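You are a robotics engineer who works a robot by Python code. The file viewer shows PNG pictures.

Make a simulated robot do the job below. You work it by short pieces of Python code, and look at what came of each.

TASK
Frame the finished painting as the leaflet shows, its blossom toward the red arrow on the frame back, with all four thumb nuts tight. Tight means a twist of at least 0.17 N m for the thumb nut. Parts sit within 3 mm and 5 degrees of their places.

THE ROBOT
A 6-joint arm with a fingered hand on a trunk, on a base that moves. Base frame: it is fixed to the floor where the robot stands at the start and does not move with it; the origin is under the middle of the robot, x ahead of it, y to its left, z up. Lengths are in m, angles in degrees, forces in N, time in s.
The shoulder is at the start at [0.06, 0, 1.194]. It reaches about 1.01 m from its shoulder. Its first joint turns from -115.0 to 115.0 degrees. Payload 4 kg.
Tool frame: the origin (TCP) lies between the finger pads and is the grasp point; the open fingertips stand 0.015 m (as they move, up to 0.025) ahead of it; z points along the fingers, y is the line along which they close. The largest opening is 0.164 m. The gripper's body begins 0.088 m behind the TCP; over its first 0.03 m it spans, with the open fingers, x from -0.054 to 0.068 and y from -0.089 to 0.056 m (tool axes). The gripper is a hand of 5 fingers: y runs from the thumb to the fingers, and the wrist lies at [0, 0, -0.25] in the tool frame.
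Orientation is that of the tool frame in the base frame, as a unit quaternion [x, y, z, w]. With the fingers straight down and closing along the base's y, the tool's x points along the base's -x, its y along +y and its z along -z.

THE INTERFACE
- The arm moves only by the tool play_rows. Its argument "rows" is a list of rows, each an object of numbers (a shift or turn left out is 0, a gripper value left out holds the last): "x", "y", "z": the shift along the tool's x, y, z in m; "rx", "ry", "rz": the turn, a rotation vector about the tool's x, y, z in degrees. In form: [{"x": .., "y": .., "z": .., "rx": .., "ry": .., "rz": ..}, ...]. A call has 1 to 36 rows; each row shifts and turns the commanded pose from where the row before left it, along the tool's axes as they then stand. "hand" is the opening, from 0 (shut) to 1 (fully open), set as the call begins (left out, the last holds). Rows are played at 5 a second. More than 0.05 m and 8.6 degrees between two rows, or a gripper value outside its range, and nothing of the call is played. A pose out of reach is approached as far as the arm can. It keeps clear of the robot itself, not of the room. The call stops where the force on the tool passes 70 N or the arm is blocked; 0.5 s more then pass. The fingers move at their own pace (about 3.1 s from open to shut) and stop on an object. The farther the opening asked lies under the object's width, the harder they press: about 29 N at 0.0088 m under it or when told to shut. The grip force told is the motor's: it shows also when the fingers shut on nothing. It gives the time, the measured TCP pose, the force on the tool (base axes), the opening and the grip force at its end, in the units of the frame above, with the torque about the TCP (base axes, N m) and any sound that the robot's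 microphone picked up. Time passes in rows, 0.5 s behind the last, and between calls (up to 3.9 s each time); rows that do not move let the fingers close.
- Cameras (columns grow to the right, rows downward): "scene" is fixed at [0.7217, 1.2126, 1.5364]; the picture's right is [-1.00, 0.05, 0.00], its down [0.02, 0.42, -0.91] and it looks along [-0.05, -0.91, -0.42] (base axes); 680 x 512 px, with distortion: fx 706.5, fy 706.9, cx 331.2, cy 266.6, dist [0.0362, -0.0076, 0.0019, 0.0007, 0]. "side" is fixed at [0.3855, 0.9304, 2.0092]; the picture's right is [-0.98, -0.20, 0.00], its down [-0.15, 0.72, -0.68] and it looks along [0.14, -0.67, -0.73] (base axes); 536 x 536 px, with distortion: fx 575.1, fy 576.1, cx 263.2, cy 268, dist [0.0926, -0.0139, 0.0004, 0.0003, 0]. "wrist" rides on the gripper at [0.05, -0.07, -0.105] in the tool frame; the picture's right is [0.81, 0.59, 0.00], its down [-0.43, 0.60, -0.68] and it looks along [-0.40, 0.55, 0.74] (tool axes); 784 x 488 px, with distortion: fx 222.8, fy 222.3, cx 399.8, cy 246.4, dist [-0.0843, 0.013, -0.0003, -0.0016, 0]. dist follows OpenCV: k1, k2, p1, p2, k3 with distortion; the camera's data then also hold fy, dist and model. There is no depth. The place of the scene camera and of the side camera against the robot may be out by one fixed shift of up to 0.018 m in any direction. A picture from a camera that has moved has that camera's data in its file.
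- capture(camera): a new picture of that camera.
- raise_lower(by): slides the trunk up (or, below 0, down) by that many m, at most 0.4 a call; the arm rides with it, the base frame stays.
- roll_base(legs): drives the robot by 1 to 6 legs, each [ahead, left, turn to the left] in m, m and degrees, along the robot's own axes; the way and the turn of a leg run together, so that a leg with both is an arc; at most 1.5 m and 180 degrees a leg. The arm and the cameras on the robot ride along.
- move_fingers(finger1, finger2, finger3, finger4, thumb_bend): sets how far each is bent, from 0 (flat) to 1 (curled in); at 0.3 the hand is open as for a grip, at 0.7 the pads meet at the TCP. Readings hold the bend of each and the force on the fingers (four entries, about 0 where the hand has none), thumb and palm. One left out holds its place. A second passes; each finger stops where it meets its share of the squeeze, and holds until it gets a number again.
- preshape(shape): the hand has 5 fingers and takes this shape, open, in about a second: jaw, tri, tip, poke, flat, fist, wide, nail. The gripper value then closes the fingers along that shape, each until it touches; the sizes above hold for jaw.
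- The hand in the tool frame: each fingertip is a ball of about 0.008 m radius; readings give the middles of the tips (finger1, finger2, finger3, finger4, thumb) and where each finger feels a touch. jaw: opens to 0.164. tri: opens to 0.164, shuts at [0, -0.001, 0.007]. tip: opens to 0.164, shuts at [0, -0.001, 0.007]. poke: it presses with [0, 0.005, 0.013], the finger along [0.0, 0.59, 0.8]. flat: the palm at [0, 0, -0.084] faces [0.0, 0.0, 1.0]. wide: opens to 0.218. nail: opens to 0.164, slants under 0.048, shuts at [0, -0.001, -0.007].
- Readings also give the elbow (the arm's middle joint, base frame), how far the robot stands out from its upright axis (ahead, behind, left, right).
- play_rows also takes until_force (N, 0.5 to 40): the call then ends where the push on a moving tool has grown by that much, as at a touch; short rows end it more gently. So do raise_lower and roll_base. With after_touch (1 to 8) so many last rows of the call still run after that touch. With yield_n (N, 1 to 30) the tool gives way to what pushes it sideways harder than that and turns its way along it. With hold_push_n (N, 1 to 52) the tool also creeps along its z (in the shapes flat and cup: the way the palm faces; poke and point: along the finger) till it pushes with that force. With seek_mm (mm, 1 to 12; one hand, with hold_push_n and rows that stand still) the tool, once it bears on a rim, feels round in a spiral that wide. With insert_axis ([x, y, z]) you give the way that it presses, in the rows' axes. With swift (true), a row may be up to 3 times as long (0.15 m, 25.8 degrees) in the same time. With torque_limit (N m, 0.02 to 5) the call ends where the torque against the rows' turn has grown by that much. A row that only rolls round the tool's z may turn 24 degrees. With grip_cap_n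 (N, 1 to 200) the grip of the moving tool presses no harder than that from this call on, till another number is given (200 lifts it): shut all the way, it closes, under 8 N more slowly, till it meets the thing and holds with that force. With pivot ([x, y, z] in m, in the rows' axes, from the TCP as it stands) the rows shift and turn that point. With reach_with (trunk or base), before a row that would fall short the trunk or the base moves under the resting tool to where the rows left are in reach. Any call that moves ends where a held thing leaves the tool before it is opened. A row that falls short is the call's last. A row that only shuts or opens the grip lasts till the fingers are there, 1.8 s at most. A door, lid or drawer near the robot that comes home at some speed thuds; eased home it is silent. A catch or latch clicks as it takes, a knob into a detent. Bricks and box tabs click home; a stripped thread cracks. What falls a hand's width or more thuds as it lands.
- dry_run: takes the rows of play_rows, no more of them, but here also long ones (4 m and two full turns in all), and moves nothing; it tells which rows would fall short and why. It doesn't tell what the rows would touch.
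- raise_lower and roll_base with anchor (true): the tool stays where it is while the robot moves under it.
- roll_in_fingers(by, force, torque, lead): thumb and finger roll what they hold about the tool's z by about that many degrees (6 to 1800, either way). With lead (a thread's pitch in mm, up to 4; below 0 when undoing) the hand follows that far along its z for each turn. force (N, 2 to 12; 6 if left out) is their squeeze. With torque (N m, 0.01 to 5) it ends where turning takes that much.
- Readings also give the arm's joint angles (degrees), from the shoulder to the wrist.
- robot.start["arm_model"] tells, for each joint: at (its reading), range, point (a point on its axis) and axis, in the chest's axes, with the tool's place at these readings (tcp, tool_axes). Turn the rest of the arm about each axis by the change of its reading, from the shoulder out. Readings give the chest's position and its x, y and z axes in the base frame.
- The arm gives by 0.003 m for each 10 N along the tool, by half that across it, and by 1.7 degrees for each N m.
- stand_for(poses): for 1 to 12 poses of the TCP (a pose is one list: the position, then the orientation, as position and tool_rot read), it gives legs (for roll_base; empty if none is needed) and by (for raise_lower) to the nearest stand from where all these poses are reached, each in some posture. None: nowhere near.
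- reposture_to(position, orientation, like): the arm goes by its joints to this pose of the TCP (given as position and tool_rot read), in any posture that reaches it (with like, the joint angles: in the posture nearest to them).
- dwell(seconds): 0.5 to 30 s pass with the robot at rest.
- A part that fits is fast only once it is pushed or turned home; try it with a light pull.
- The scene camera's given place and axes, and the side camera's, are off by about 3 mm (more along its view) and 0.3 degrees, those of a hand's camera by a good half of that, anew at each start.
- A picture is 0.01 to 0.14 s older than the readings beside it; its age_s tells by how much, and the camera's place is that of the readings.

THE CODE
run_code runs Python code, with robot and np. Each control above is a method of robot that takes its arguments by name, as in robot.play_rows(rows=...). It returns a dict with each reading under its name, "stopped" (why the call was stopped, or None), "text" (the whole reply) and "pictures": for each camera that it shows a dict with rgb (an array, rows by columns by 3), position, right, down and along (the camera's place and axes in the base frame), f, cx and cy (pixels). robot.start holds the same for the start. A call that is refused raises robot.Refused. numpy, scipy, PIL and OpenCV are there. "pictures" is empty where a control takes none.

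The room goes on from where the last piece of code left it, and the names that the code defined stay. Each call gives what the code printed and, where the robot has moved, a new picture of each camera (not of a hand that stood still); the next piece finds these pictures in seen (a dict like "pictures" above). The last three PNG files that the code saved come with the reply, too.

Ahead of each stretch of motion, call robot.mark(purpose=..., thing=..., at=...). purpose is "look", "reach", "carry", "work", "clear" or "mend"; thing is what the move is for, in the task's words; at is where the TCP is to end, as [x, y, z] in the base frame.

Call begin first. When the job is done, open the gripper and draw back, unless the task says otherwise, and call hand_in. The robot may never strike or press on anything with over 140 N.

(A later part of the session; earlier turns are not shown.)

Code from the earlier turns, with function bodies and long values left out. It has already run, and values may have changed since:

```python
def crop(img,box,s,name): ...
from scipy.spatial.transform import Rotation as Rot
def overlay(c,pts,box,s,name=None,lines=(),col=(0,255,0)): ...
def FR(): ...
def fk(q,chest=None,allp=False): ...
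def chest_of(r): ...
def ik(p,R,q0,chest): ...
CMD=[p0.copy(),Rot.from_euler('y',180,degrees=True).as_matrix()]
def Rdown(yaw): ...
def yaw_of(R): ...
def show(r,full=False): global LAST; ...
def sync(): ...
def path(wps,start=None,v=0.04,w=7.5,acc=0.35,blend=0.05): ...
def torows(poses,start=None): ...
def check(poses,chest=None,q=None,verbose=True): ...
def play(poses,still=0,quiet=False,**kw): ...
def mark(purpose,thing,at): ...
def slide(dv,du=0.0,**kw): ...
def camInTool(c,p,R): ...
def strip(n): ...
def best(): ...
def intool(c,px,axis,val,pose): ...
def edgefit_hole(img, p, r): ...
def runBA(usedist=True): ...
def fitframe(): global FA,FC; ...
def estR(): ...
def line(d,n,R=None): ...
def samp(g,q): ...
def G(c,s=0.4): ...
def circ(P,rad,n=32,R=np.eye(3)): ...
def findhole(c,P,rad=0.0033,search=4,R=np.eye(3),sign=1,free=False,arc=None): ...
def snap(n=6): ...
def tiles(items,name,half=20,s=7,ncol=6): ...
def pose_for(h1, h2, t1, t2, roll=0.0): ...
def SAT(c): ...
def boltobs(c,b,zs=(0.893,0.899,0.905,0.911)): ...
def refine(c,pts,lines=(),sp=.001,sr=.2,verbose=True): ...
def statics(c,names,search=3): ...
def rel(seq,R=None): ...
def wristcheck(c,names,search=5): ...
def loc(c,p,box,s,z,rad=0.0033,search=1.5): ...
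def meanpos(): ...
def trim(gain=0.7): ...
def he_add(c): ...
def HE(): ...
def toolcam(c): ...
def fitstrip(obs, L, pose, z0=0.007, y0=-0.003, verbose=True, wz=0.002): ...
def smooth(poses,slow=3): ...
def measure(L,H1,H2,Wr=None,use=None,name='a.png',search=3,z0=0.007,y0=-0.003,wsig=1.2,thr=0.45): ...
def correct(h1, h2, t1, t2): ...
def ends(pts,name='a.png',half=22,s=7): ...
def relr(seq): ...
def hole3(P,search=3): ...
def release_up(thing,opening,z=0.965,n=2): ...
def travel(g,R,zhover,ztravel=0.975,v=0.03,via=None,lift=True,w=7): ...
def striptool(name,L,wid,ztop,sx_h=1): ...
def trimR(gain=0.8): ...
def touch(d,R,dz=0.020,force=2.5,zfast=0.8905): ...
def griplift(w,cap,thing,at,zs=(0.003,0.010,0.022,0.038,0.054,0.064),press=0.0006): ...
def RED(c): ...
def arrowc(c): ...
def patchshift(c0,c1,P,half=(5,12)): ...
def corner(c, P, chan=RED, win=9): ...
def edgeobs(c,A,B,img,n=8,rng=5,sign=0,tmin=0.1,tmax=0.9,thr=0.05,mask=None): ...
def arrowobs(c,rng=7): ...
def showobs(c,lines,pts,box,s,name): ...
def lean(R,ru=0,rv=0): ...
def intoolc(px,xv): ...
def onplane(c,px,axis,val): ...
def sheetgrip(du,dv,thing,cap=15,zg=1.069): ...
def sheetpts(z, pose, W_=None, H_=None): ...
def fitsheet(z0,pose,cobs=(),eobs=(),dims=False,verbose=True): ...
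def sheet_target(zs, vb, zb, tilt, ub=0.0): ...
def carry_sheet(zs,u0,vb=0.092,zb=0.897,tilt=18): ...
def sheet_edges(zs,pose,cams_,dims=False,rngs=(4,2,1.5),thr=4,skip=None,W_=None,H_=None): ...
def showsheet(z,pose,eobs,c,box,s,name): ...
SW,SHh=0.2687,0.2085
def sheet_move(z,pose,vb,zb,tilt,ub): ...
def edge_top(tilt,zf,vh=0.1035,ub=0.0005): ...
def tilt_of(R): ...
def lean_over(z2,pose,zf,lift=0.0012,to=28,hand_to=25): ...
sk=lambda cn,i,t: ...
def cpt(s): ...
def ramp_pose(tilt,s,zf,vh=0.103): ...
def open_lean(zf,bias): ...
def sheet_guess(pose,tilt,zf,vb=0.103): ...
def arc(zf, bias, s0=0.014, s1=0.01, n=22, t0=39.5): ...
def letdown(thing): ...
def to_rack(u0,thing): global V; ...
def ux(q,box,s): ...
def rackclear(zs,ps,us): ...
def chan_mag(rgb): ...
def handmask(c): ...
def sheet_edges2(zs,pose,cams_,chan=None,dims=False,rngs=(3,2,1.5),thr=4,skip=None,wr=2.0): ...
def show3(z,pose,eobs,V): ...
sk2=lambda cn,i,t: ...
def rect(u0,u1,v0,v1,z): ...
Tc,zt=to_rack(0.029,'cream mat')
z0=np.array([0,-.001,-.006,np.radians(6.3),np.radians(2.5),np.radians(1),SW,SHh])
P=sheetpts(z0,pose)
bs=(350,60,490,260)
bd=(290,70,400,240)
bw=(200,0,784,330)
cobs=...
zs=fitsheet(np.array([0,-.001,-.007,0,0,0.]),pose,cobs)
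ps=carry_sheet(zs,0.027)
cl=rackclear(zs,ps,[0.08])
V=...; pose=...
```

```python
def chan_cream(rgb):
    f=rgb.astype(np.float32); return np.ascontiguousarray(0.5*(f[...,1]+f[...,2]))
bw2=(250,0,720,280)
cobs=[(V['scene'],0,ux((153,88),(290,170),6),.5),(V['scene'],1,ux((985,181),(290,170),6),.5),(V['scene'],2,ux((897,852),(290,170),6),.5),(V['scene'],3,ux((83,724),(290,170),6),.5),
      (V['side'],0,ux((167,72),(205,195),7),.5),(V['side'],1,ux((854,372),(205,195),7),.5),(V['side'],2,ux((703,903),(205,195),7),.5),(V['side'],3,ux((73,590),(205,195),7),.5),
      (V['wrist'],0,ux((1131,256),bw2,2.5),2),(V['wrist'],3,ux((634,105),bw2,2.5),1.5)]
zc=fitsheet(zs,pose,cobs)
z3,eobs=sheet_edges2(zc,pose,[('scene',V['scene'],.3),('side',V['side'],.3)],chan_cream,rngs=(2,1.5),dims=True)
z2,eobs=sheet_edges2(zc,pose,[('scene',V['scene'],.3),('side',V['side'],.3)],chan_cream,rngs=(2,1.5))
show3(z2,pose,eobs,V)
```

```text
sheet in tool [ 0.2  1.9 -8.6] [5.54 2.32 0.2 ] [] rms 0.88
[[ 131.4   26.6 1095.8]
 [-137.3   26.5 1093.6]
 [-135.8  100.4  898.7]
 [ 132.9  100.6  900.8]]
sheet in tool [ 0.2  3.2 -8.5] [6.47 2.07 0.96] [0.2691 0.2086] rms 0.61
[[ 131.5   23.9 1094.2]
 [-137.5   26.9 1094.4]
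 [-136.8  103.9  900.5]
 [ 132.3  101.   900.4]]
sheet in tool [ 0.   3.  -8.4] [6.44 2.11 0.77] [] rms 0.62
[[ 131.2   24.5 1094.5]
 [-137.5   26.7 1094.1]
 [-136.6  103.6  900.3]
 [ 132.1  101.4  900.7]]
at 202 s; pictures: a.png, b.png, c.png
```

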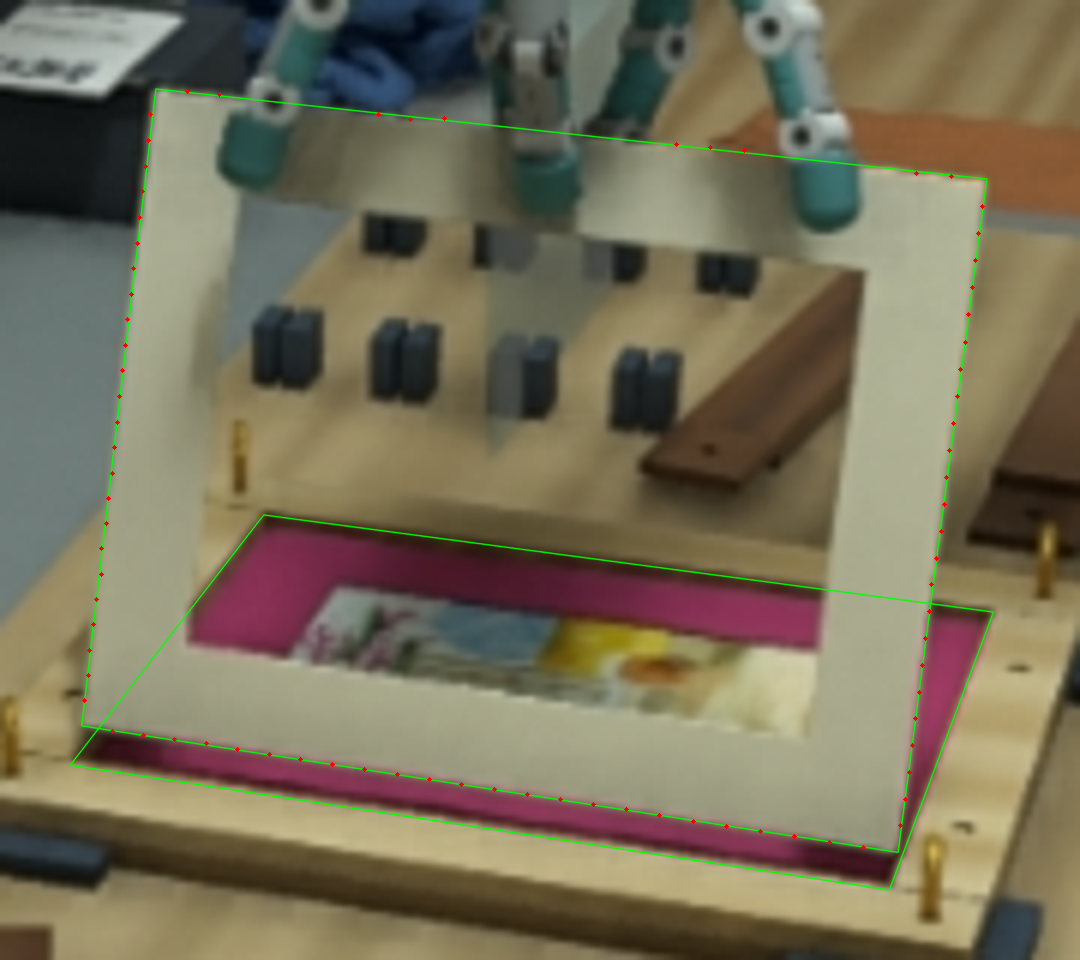

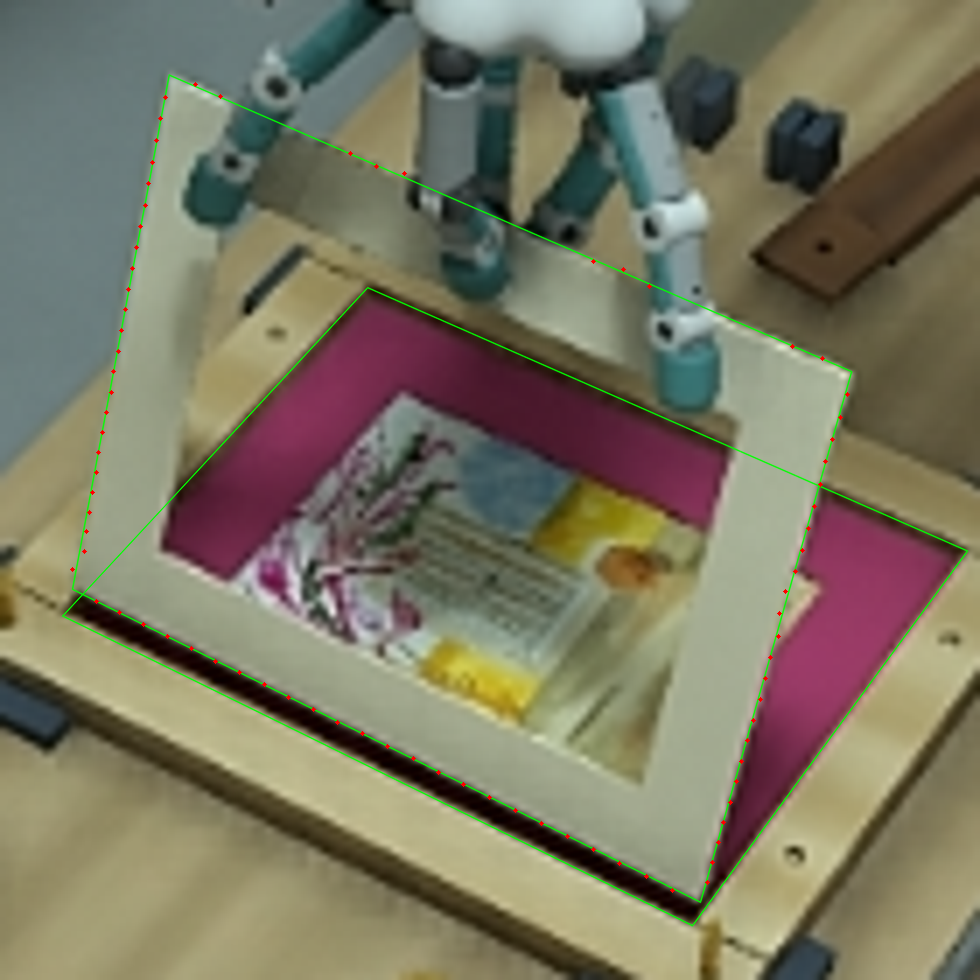

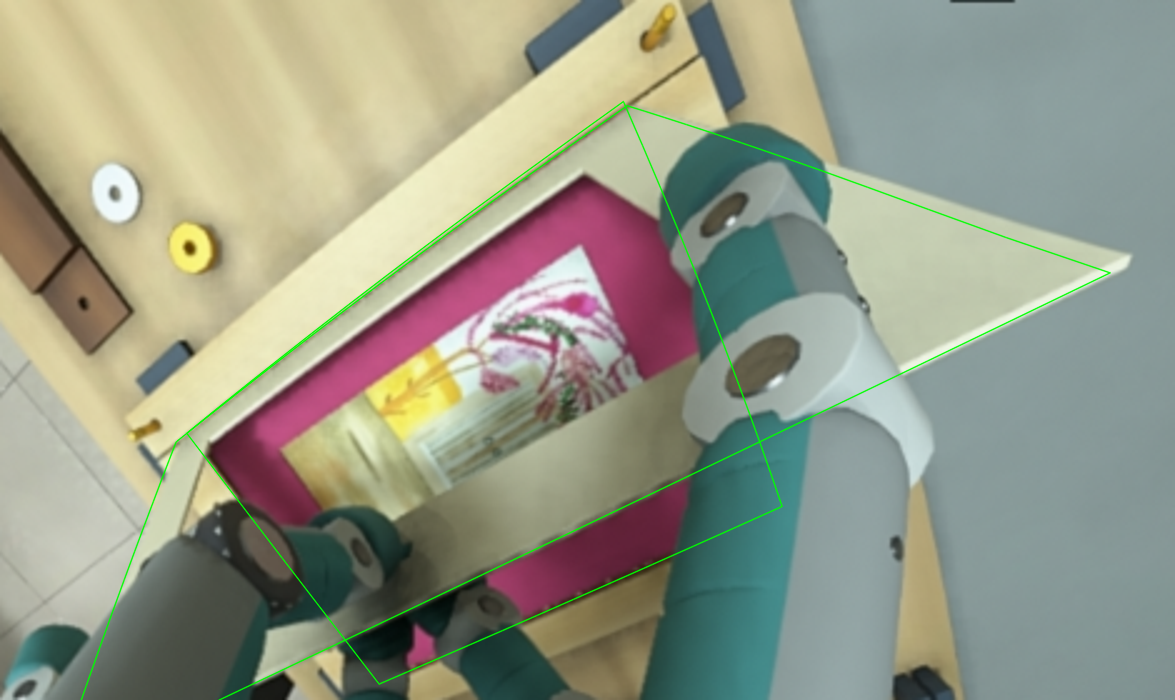

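```python
zm=z2.copy(); zm[:6]=(z2[:6]+zc[:6])/2
p,R=sheet_move(zm,pose,0.095,0.8910,21,0.0002); play(path([(p,R)],v=0.004,w=0.8,acc=0.6),still=1)
V=snap(); pose=(meanpos(),estR())
z2,eobs=sheet_edges2(z2,pose,[('scene',V['scene'],.3),('side',V['side'],.3)],chan_cream,rngs=(3,2,1.5))
show3(z2,pose,eobs,V)
```

```text
t 203.3 stop None | F-frame [   0.    24.8 1078.8] yaw -89.56 z [-0.0315  0.2623 -0.9645] | err [ 0.1 -0.1  0.7] [ 0.14 -0.35 -0.25] 
   f [-0.7  0.9  0.3] tq [-0.042  0.027  0.01 ] w 0.0002 g 15.1 ff [0.1, 12.7, 12.0, 0.0, 13.6, 0.0] q [12.5, 32.2, 0.0, 109.2, 23.9, 40.9, 78.8]
   > touch: [-, [0.0027, 0.0048, 0.0066], [-0.0036, 0.0039, 0.0082], -, [-0.0003, 0.0002, 0.0061]]
   > joints allow a turn about the tool's z of: [90.0, -250.0]
sheet in tool [ 0.4  2.8 -7.6] [6.11 2.13 0.77] [] rms 0.68
[[ 135.2   18.8 1085.2]
 [-133.5   21.  1084.9]
 [-132.7   96.8  890.7]
 [ 136.    94.7  891. ]]
at 203 s; pictures: scene, wrist, side, a.png, b.png, c.png
```

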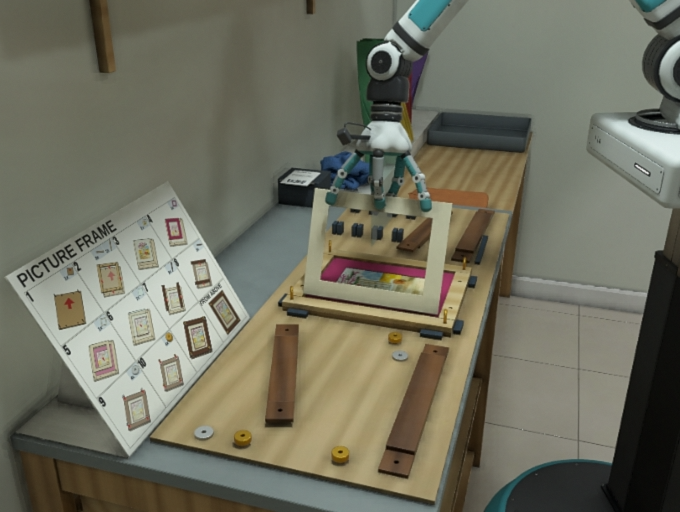

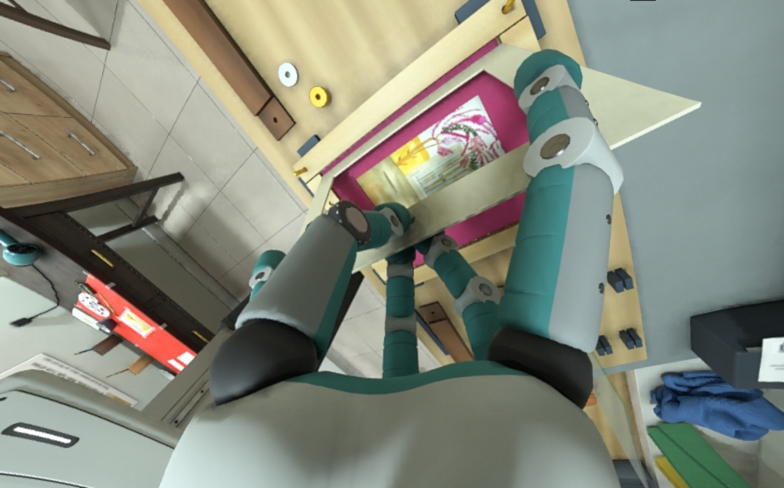

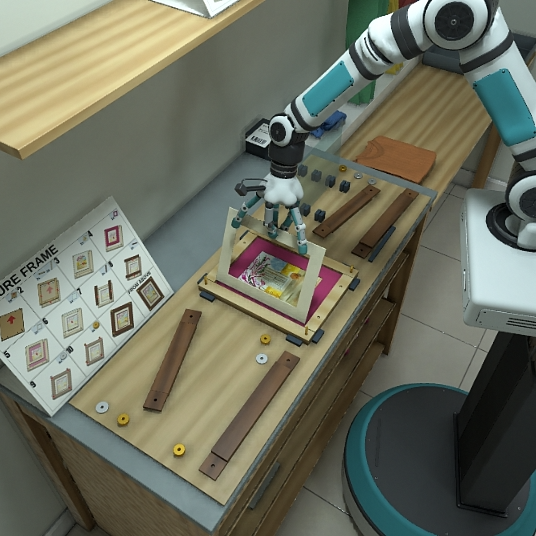

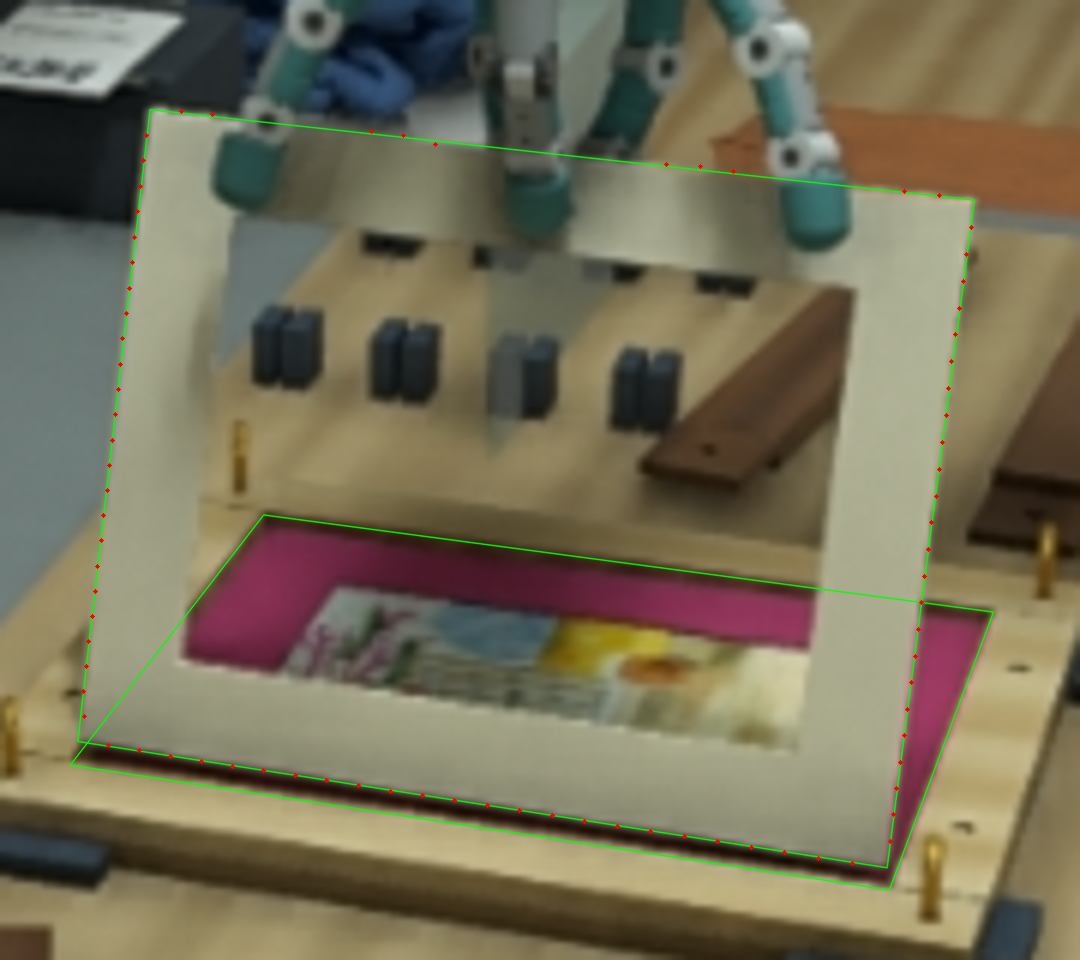

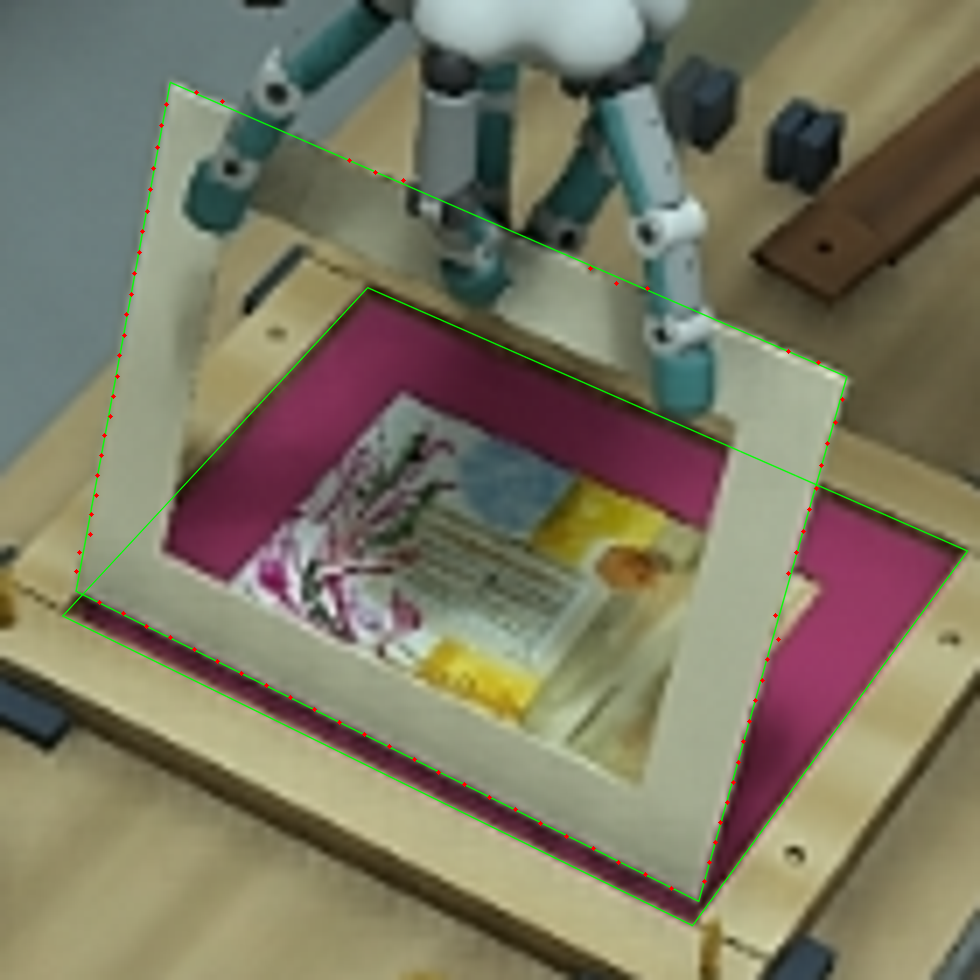

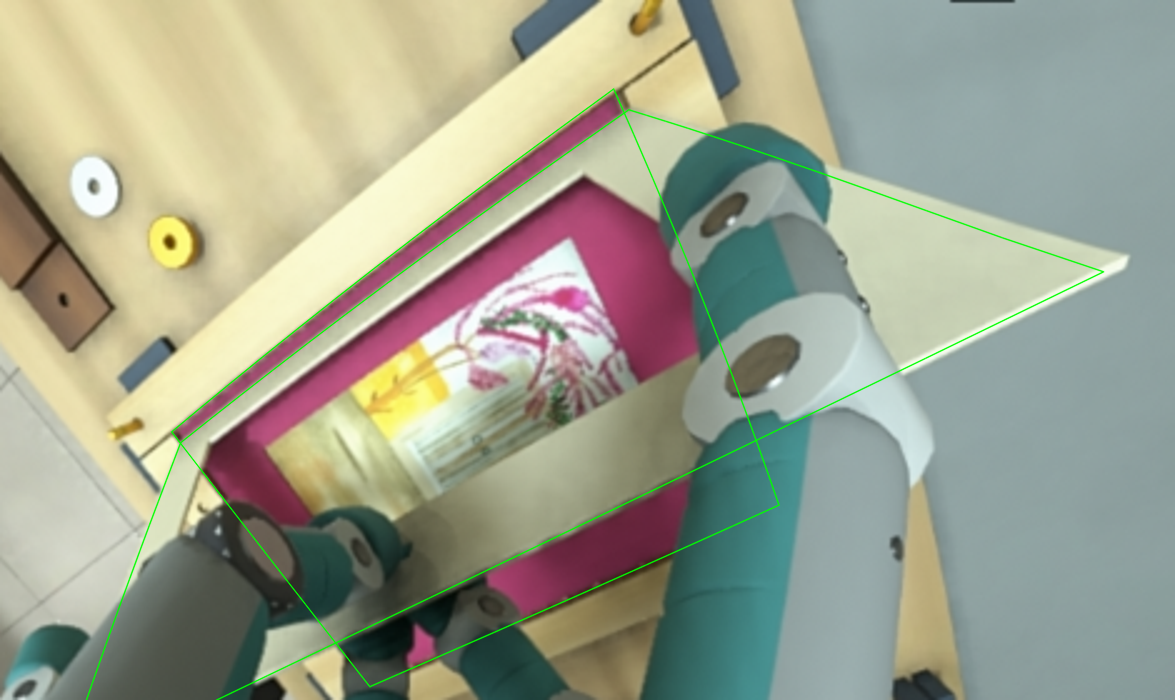

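```python
du=-0.6
r=play(rel([(du,1,-1),(du,2.5,-3.2),(du,5,-5.5),(du,7.5,-6.7),(du,9.5,-7.2)]),until_force=3)
V=snap(); pose=(meanpos(),estR())
z2,eobs=sheet_edges2(z2,pose,[('scene',V['scene'],.3),('side',V['side'],.3)],chan_cream,rngs=(3,2,1.5),skip=sk2)
show3(z2,pose,eobs,V)
```

```text
t 204.8 stop stopped in row 5: the force on the tool changed by as much as was asked; the commanded pose now lies on the row's line, as far along as the tool got | F-frame [   0.3   29.7 1072.2] yaw -89.56 z [-0.0315  0.2623 -0.9645] | err [ 1.  -4.6  1.3] [ 0.14 -0.35 -0.25] 
   f [ 0.5 -0.5  0.2] tq [-0.025 -0.02  -0.01 ] w 0.0002 g 14.7 ff [0.0, 13.9, 12.9, 0.1, 14.4, 0.0] q [11.8, 32.9, 0.0, 109.1, 24.3, 40.2, 79.0]
   > touch: [-, [0.0036, 0.0055, 0.0076], [-0.0034, 0.0061, 0.0072], -, [0.0002, 0.0002, 0.0062]]
   > joints allow a turn about the tool's z of: [90.0, -250.0]
   > stopped in row 5: the force on the tool changed by as much as was asked; the commanded pose now lies on the row's line, as far along as the tool got
sheet in tool [ 0.7  2.9 -8.8] [6.63 0.78 0.88] [] rms 0.87
[[ 135.3   24.7 1077. ]
 [-133.3   25.3 1082.9]
 [-137.4  102.9  889.5]
 [ 131.2  102.3  883.6]]
at 205 s; pictures: scene, wrist, side, a.png, b.png, c.png
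```

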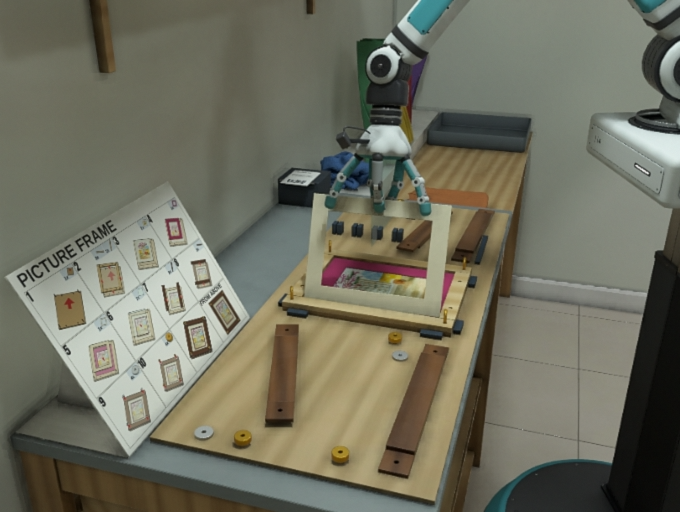

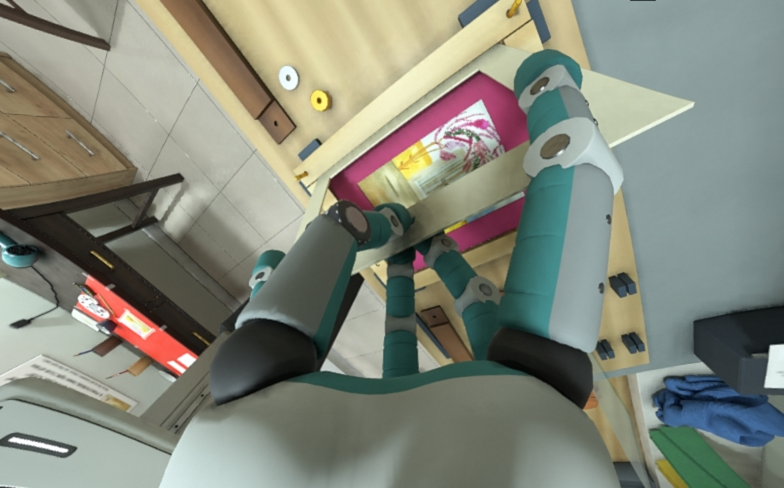

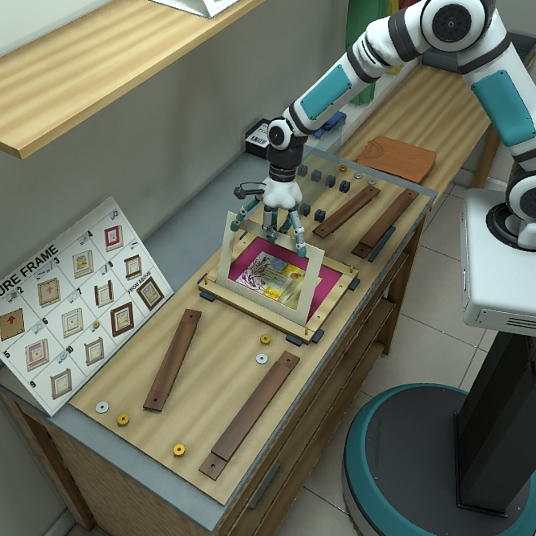

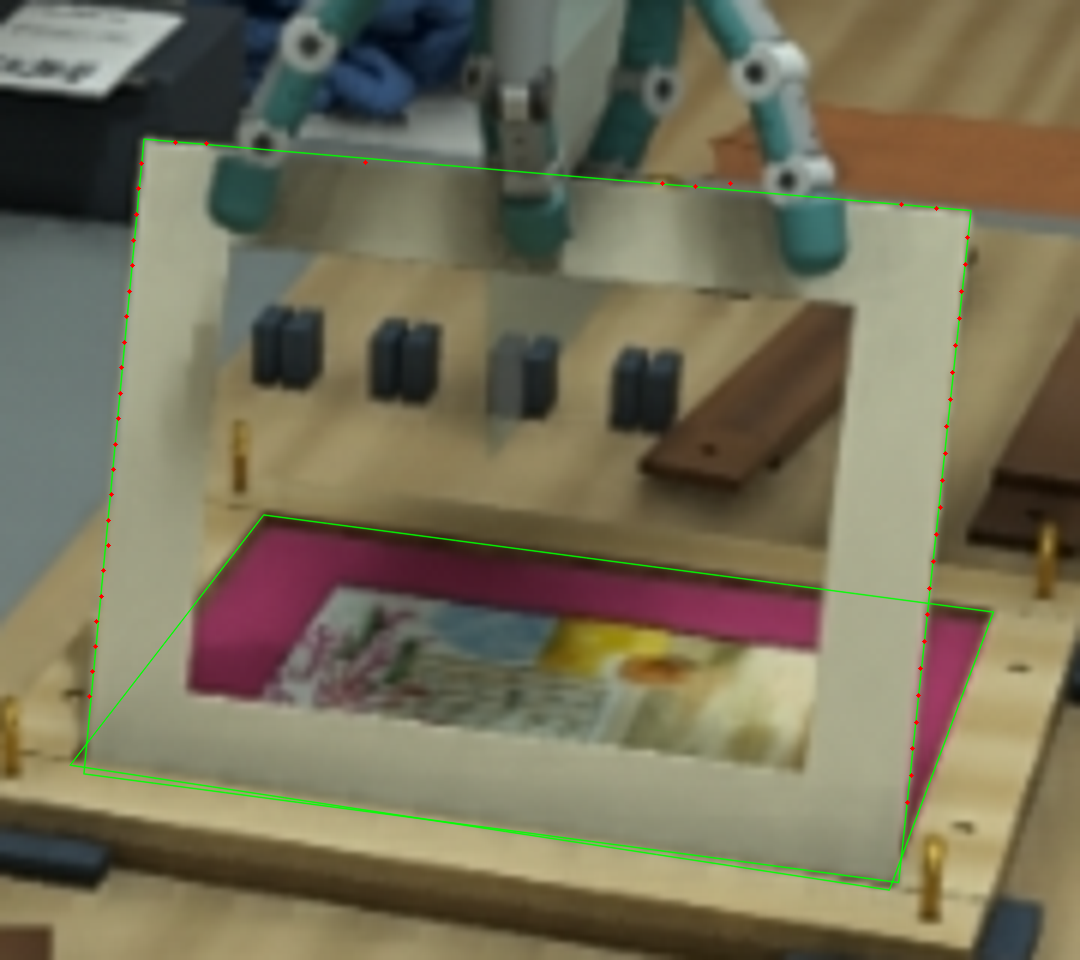

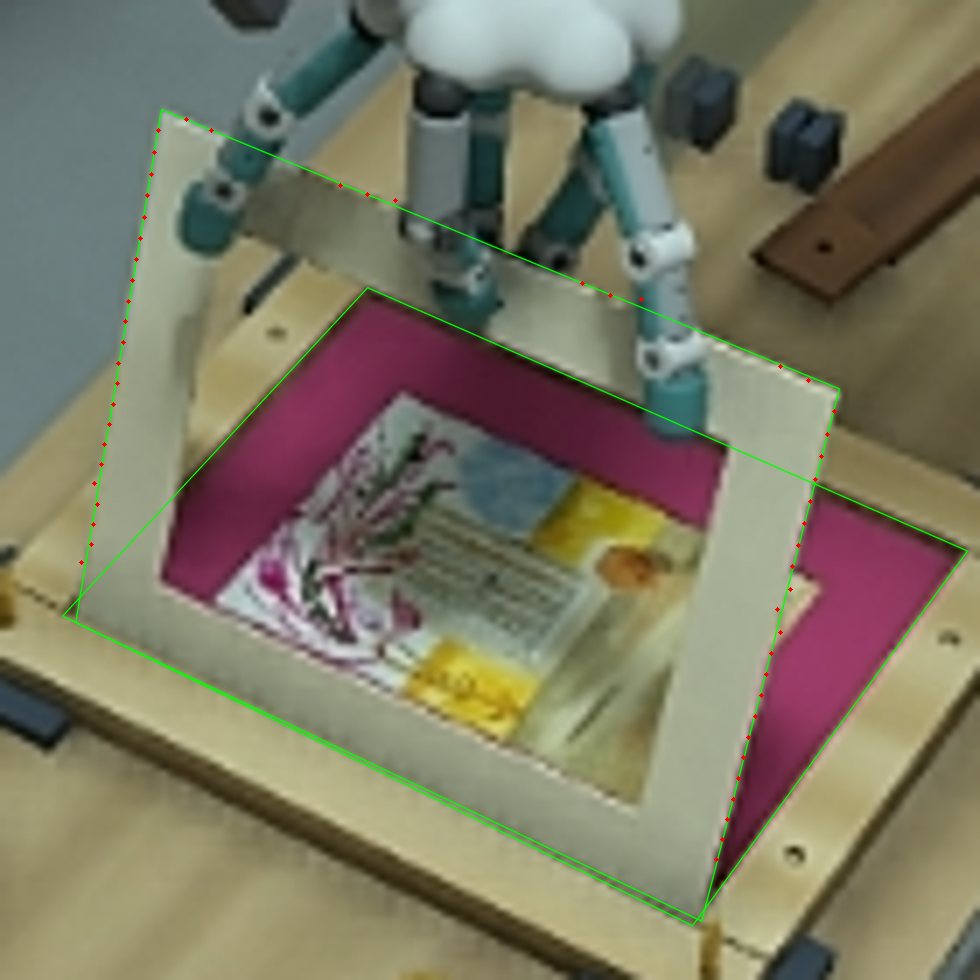

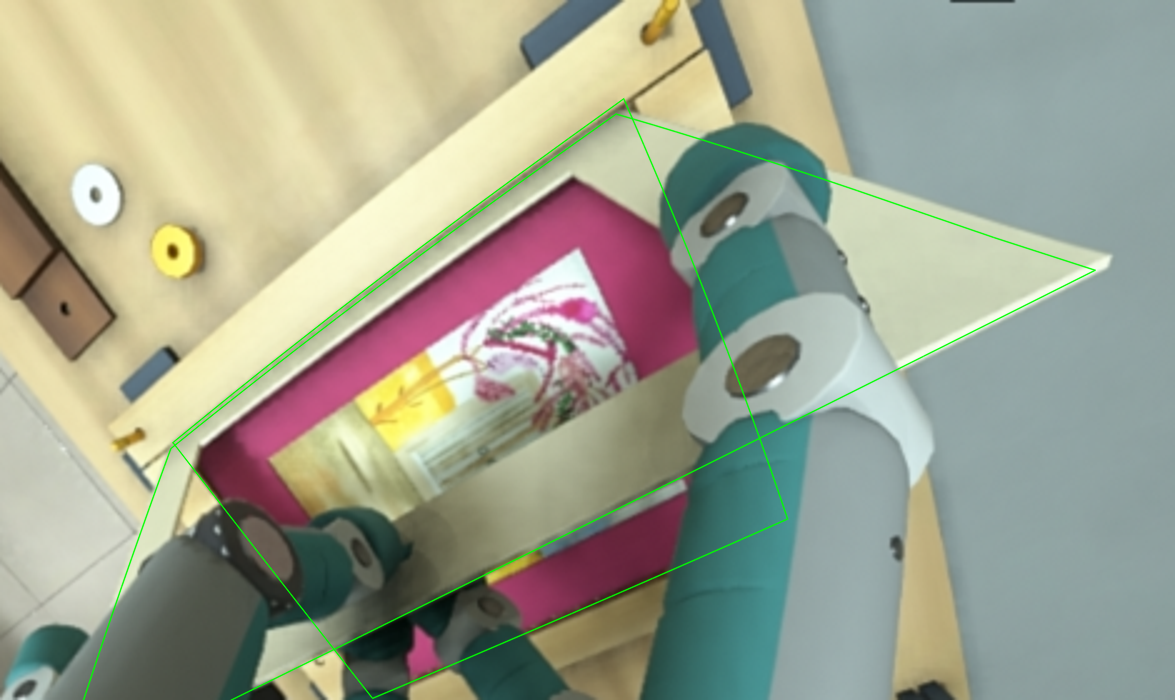

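```python
mark('mend','cream mat',CMD[0])
p,R=sheet_move(z2,pose,0.1005,0.8878,21.5,0.0)
print(np.round((p-CMD[0])@FR()*1000,1),np.round(np.degrees(Rot.from_matrix(R@CMD[1].T).as_rotvec())@FR(),2))
play(path([(p,R)],v=0.002,w=0.45,acc=0.6),still=1)
V=snap(); pose=(meanpos(),estR())
z2,eobs=sheet_edges2(z2,pose,[('scene',V['scene'],.3),('side',V['side'],.3)],chan_cream,rngs=(3,2,1.5),skip=sk2)
show3(z2,pose,eobs,V)
```

```text
[-0.9 -1.   1.8] [-0.35 -1.26  0.13]
t 206.3 stop None | F-frame [  -1.2   29.  1073.4] yaw -89.31 z [-0.0167  0.2571 -0.9662] | err [-0.6  0.3 -0.6] [ 0.05  0.38 -0.11] 
   f [-0.2  0.7 -0.2] tq [-0.016  0.015 -0.02 ] w 0.0002 g 14.9 ff [0.1, 13.4, 12.3, 0.0, 13.4, 0.0] q [11.7, 32.0, 0.0, 110.2, 24.3, 38.8, 78.8]
   > touch: [-, [0.0029, 0.0051, 0.0064], [-0.0036, 0.0041, 0.0065], -, [-0.0002, -0.0001, 0.0057]]
   > joints allow a turn about the tool's z of: [90.0, -250.0]
sheet in tool [-0.3  1.2 -8.8] [6.3  0.54 1.21] [] rms 0.94
[[ 133.2   24.9 1080.9]
 [-135.5   26.7 1083.5]
 [-136.8  102.2  889.1]
 [ 131.8  100.4  886.5]]
at 206 s; pictures: scene, wrist, side, a.png, b.png, c.png
```

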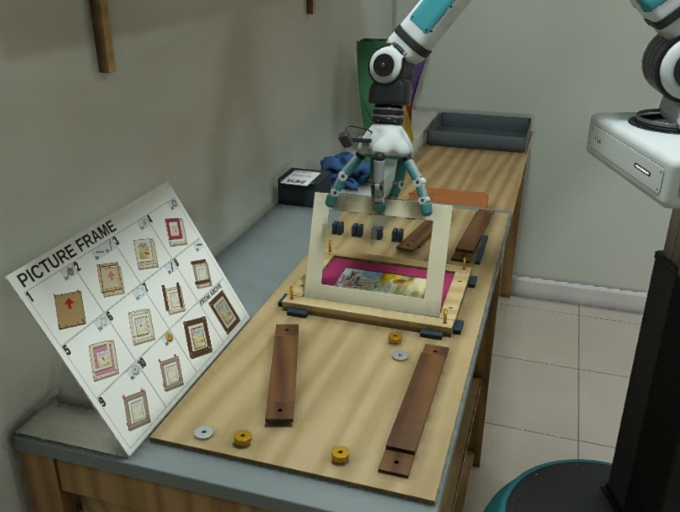

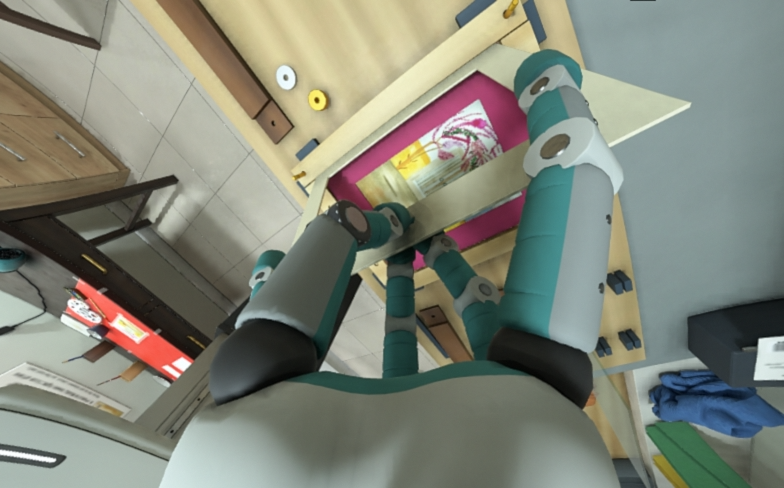

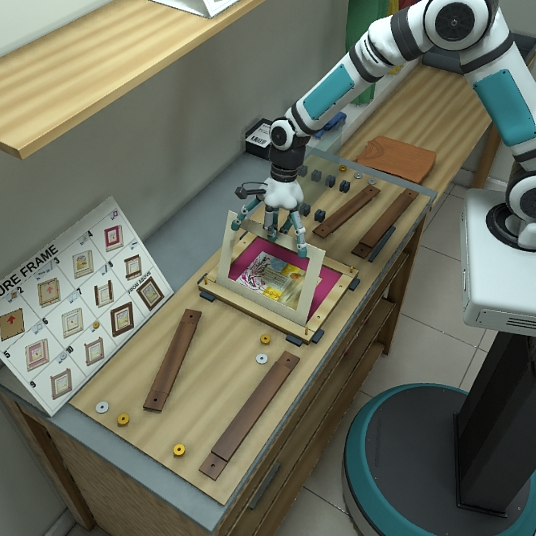

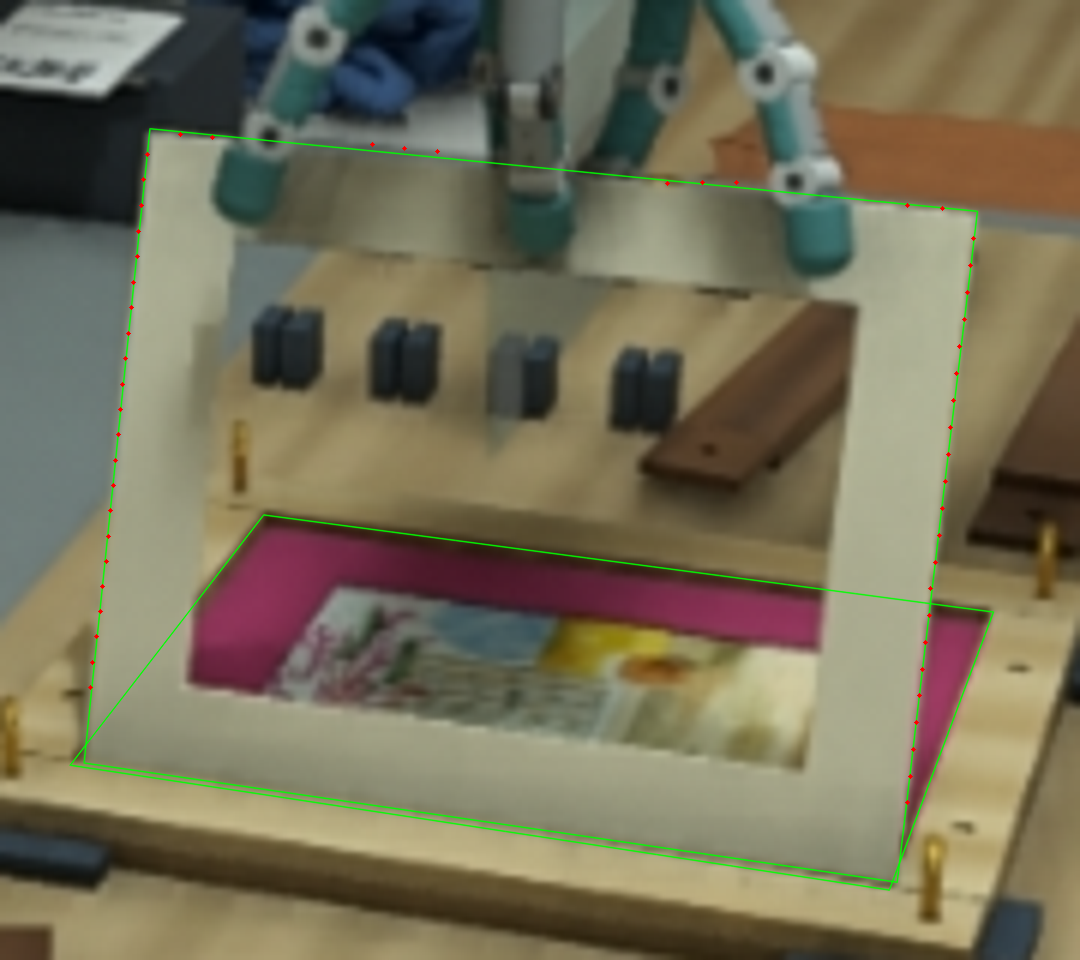

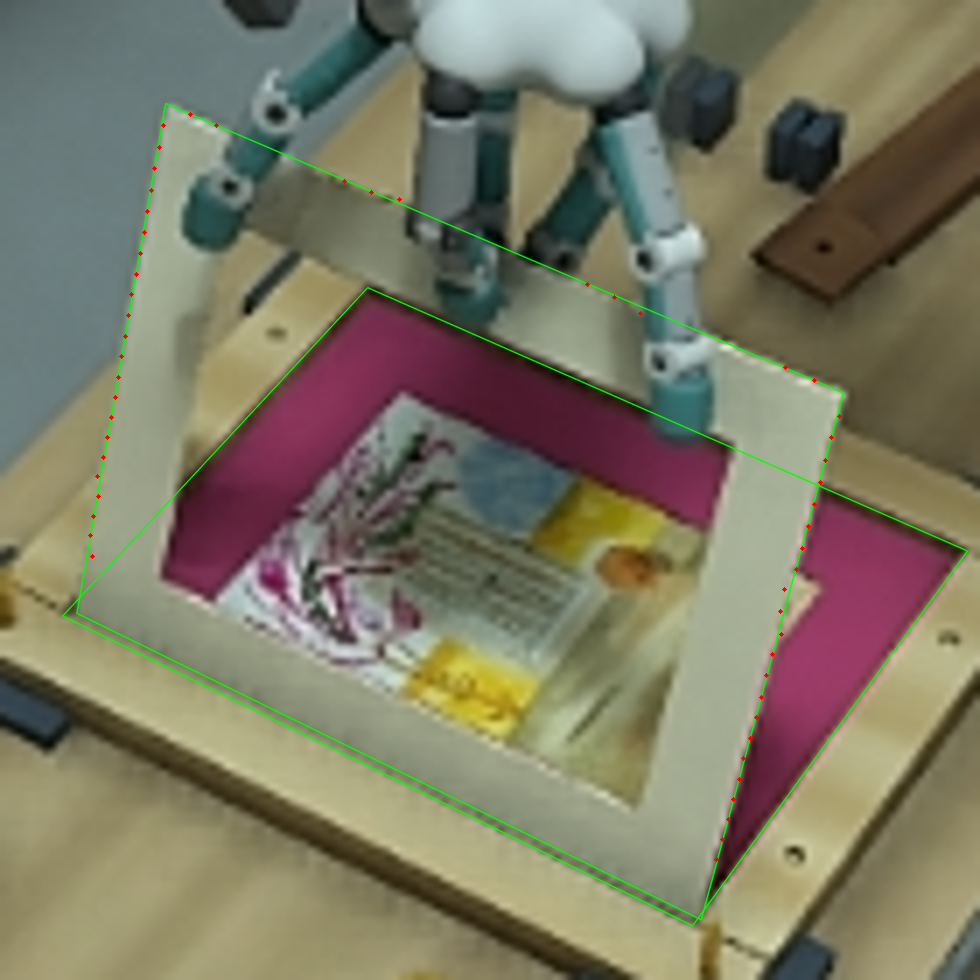

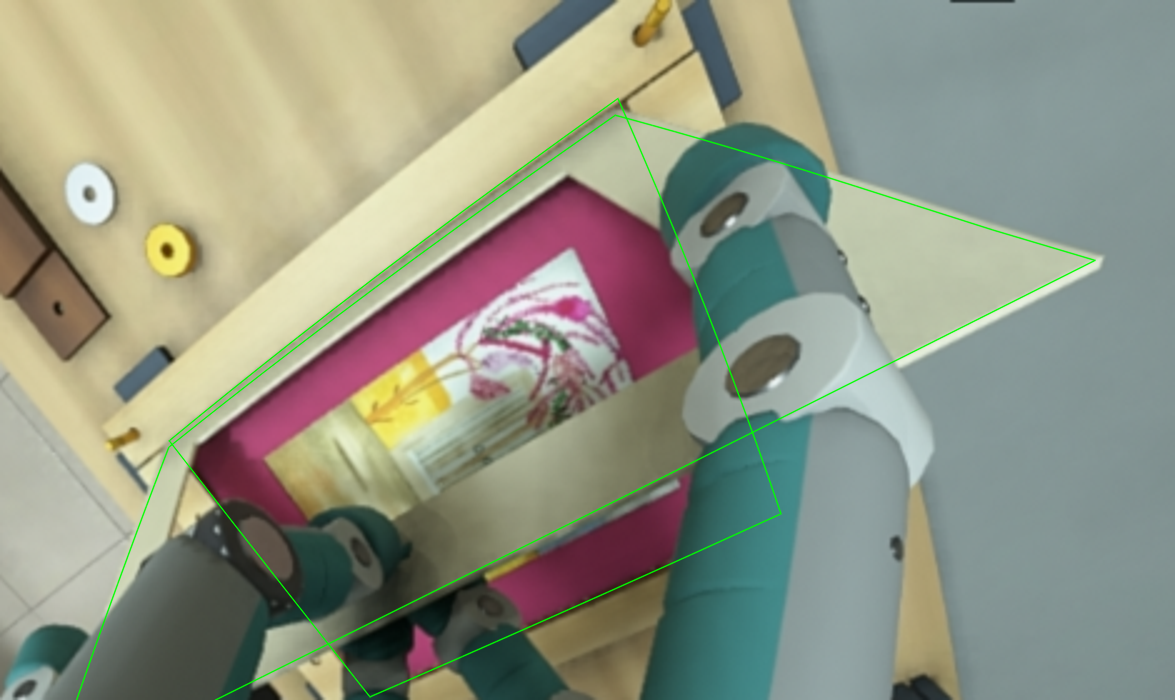

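```python
R=lean(CMD[1],ru=0,rv=-0.45)
print(np.round(np.degrees(Rot.from_matrix(R@CMD[1].T).as_rotvec())@FR(),2))
p0_=CMD[0].copy(); R0_=CMD[1].copy()
play([(p0_+FR()@np.array([0.2,-0.4,1.5])/1000,R0_),(p0_+FR()@np.array([0.7,-0.8,2.5])/1000,lean(R0_,ru=0,rv=-0.22)),(p0_+FR()@np.array([1.1,-1,2.5])/1000,R)],still=1)
V=snap(); pose=(meanpos(),estR())
z2,eobs=sheet_edges2(z2,pose,[('scene',V['scene'],.3),('side',V['side'],.3)],chan_cream,rngs=(3,2,1.5),skip=sk2)
show3(z2,pose,eobs,V)
```

```text
[ 0.   -0.45 -0.  ]
t 207.7 stop None | F-frame [  -0.6   28.9 1075.1] yaw -89.13 z [-0.0091  0.2586 -0.9659] | err [-1.1  1.2 -1.4] [ 0.14  0.37 -0.06] 
   f [ 0.5  0.2 -0.1] tq [-0.004  0.009  0.02 ] w 0.0002 g 15.5 ff [0.0, 14.0, 13.4, 0.0, 15.2, 0.0] q [11.8, 31.7, 0.0, 110.3, 24.4, 38.6, 78.5]
   > touch: [-, [0.0028, 0.0041, 0.007], [-0.0028, 0.0042, 0.007], -, [0.0009, 0.0004, 0.0061]]
   > joints allow a turn about the tool's z of: [90.0, -250.0]
sheet in tool [ 0.5  2.3 -8.3] [6.02 0.72 0.84] [] rms 0.84
[[ 135.    24.4 1083.8]
 [-133.7   24.6 1082.9]
 [-133.    99.4  888.3]
 [ 135.7   99.2  889.2]]
at 208 s; pictures: scene, wrist, side, a.png, b.png, c.png
```

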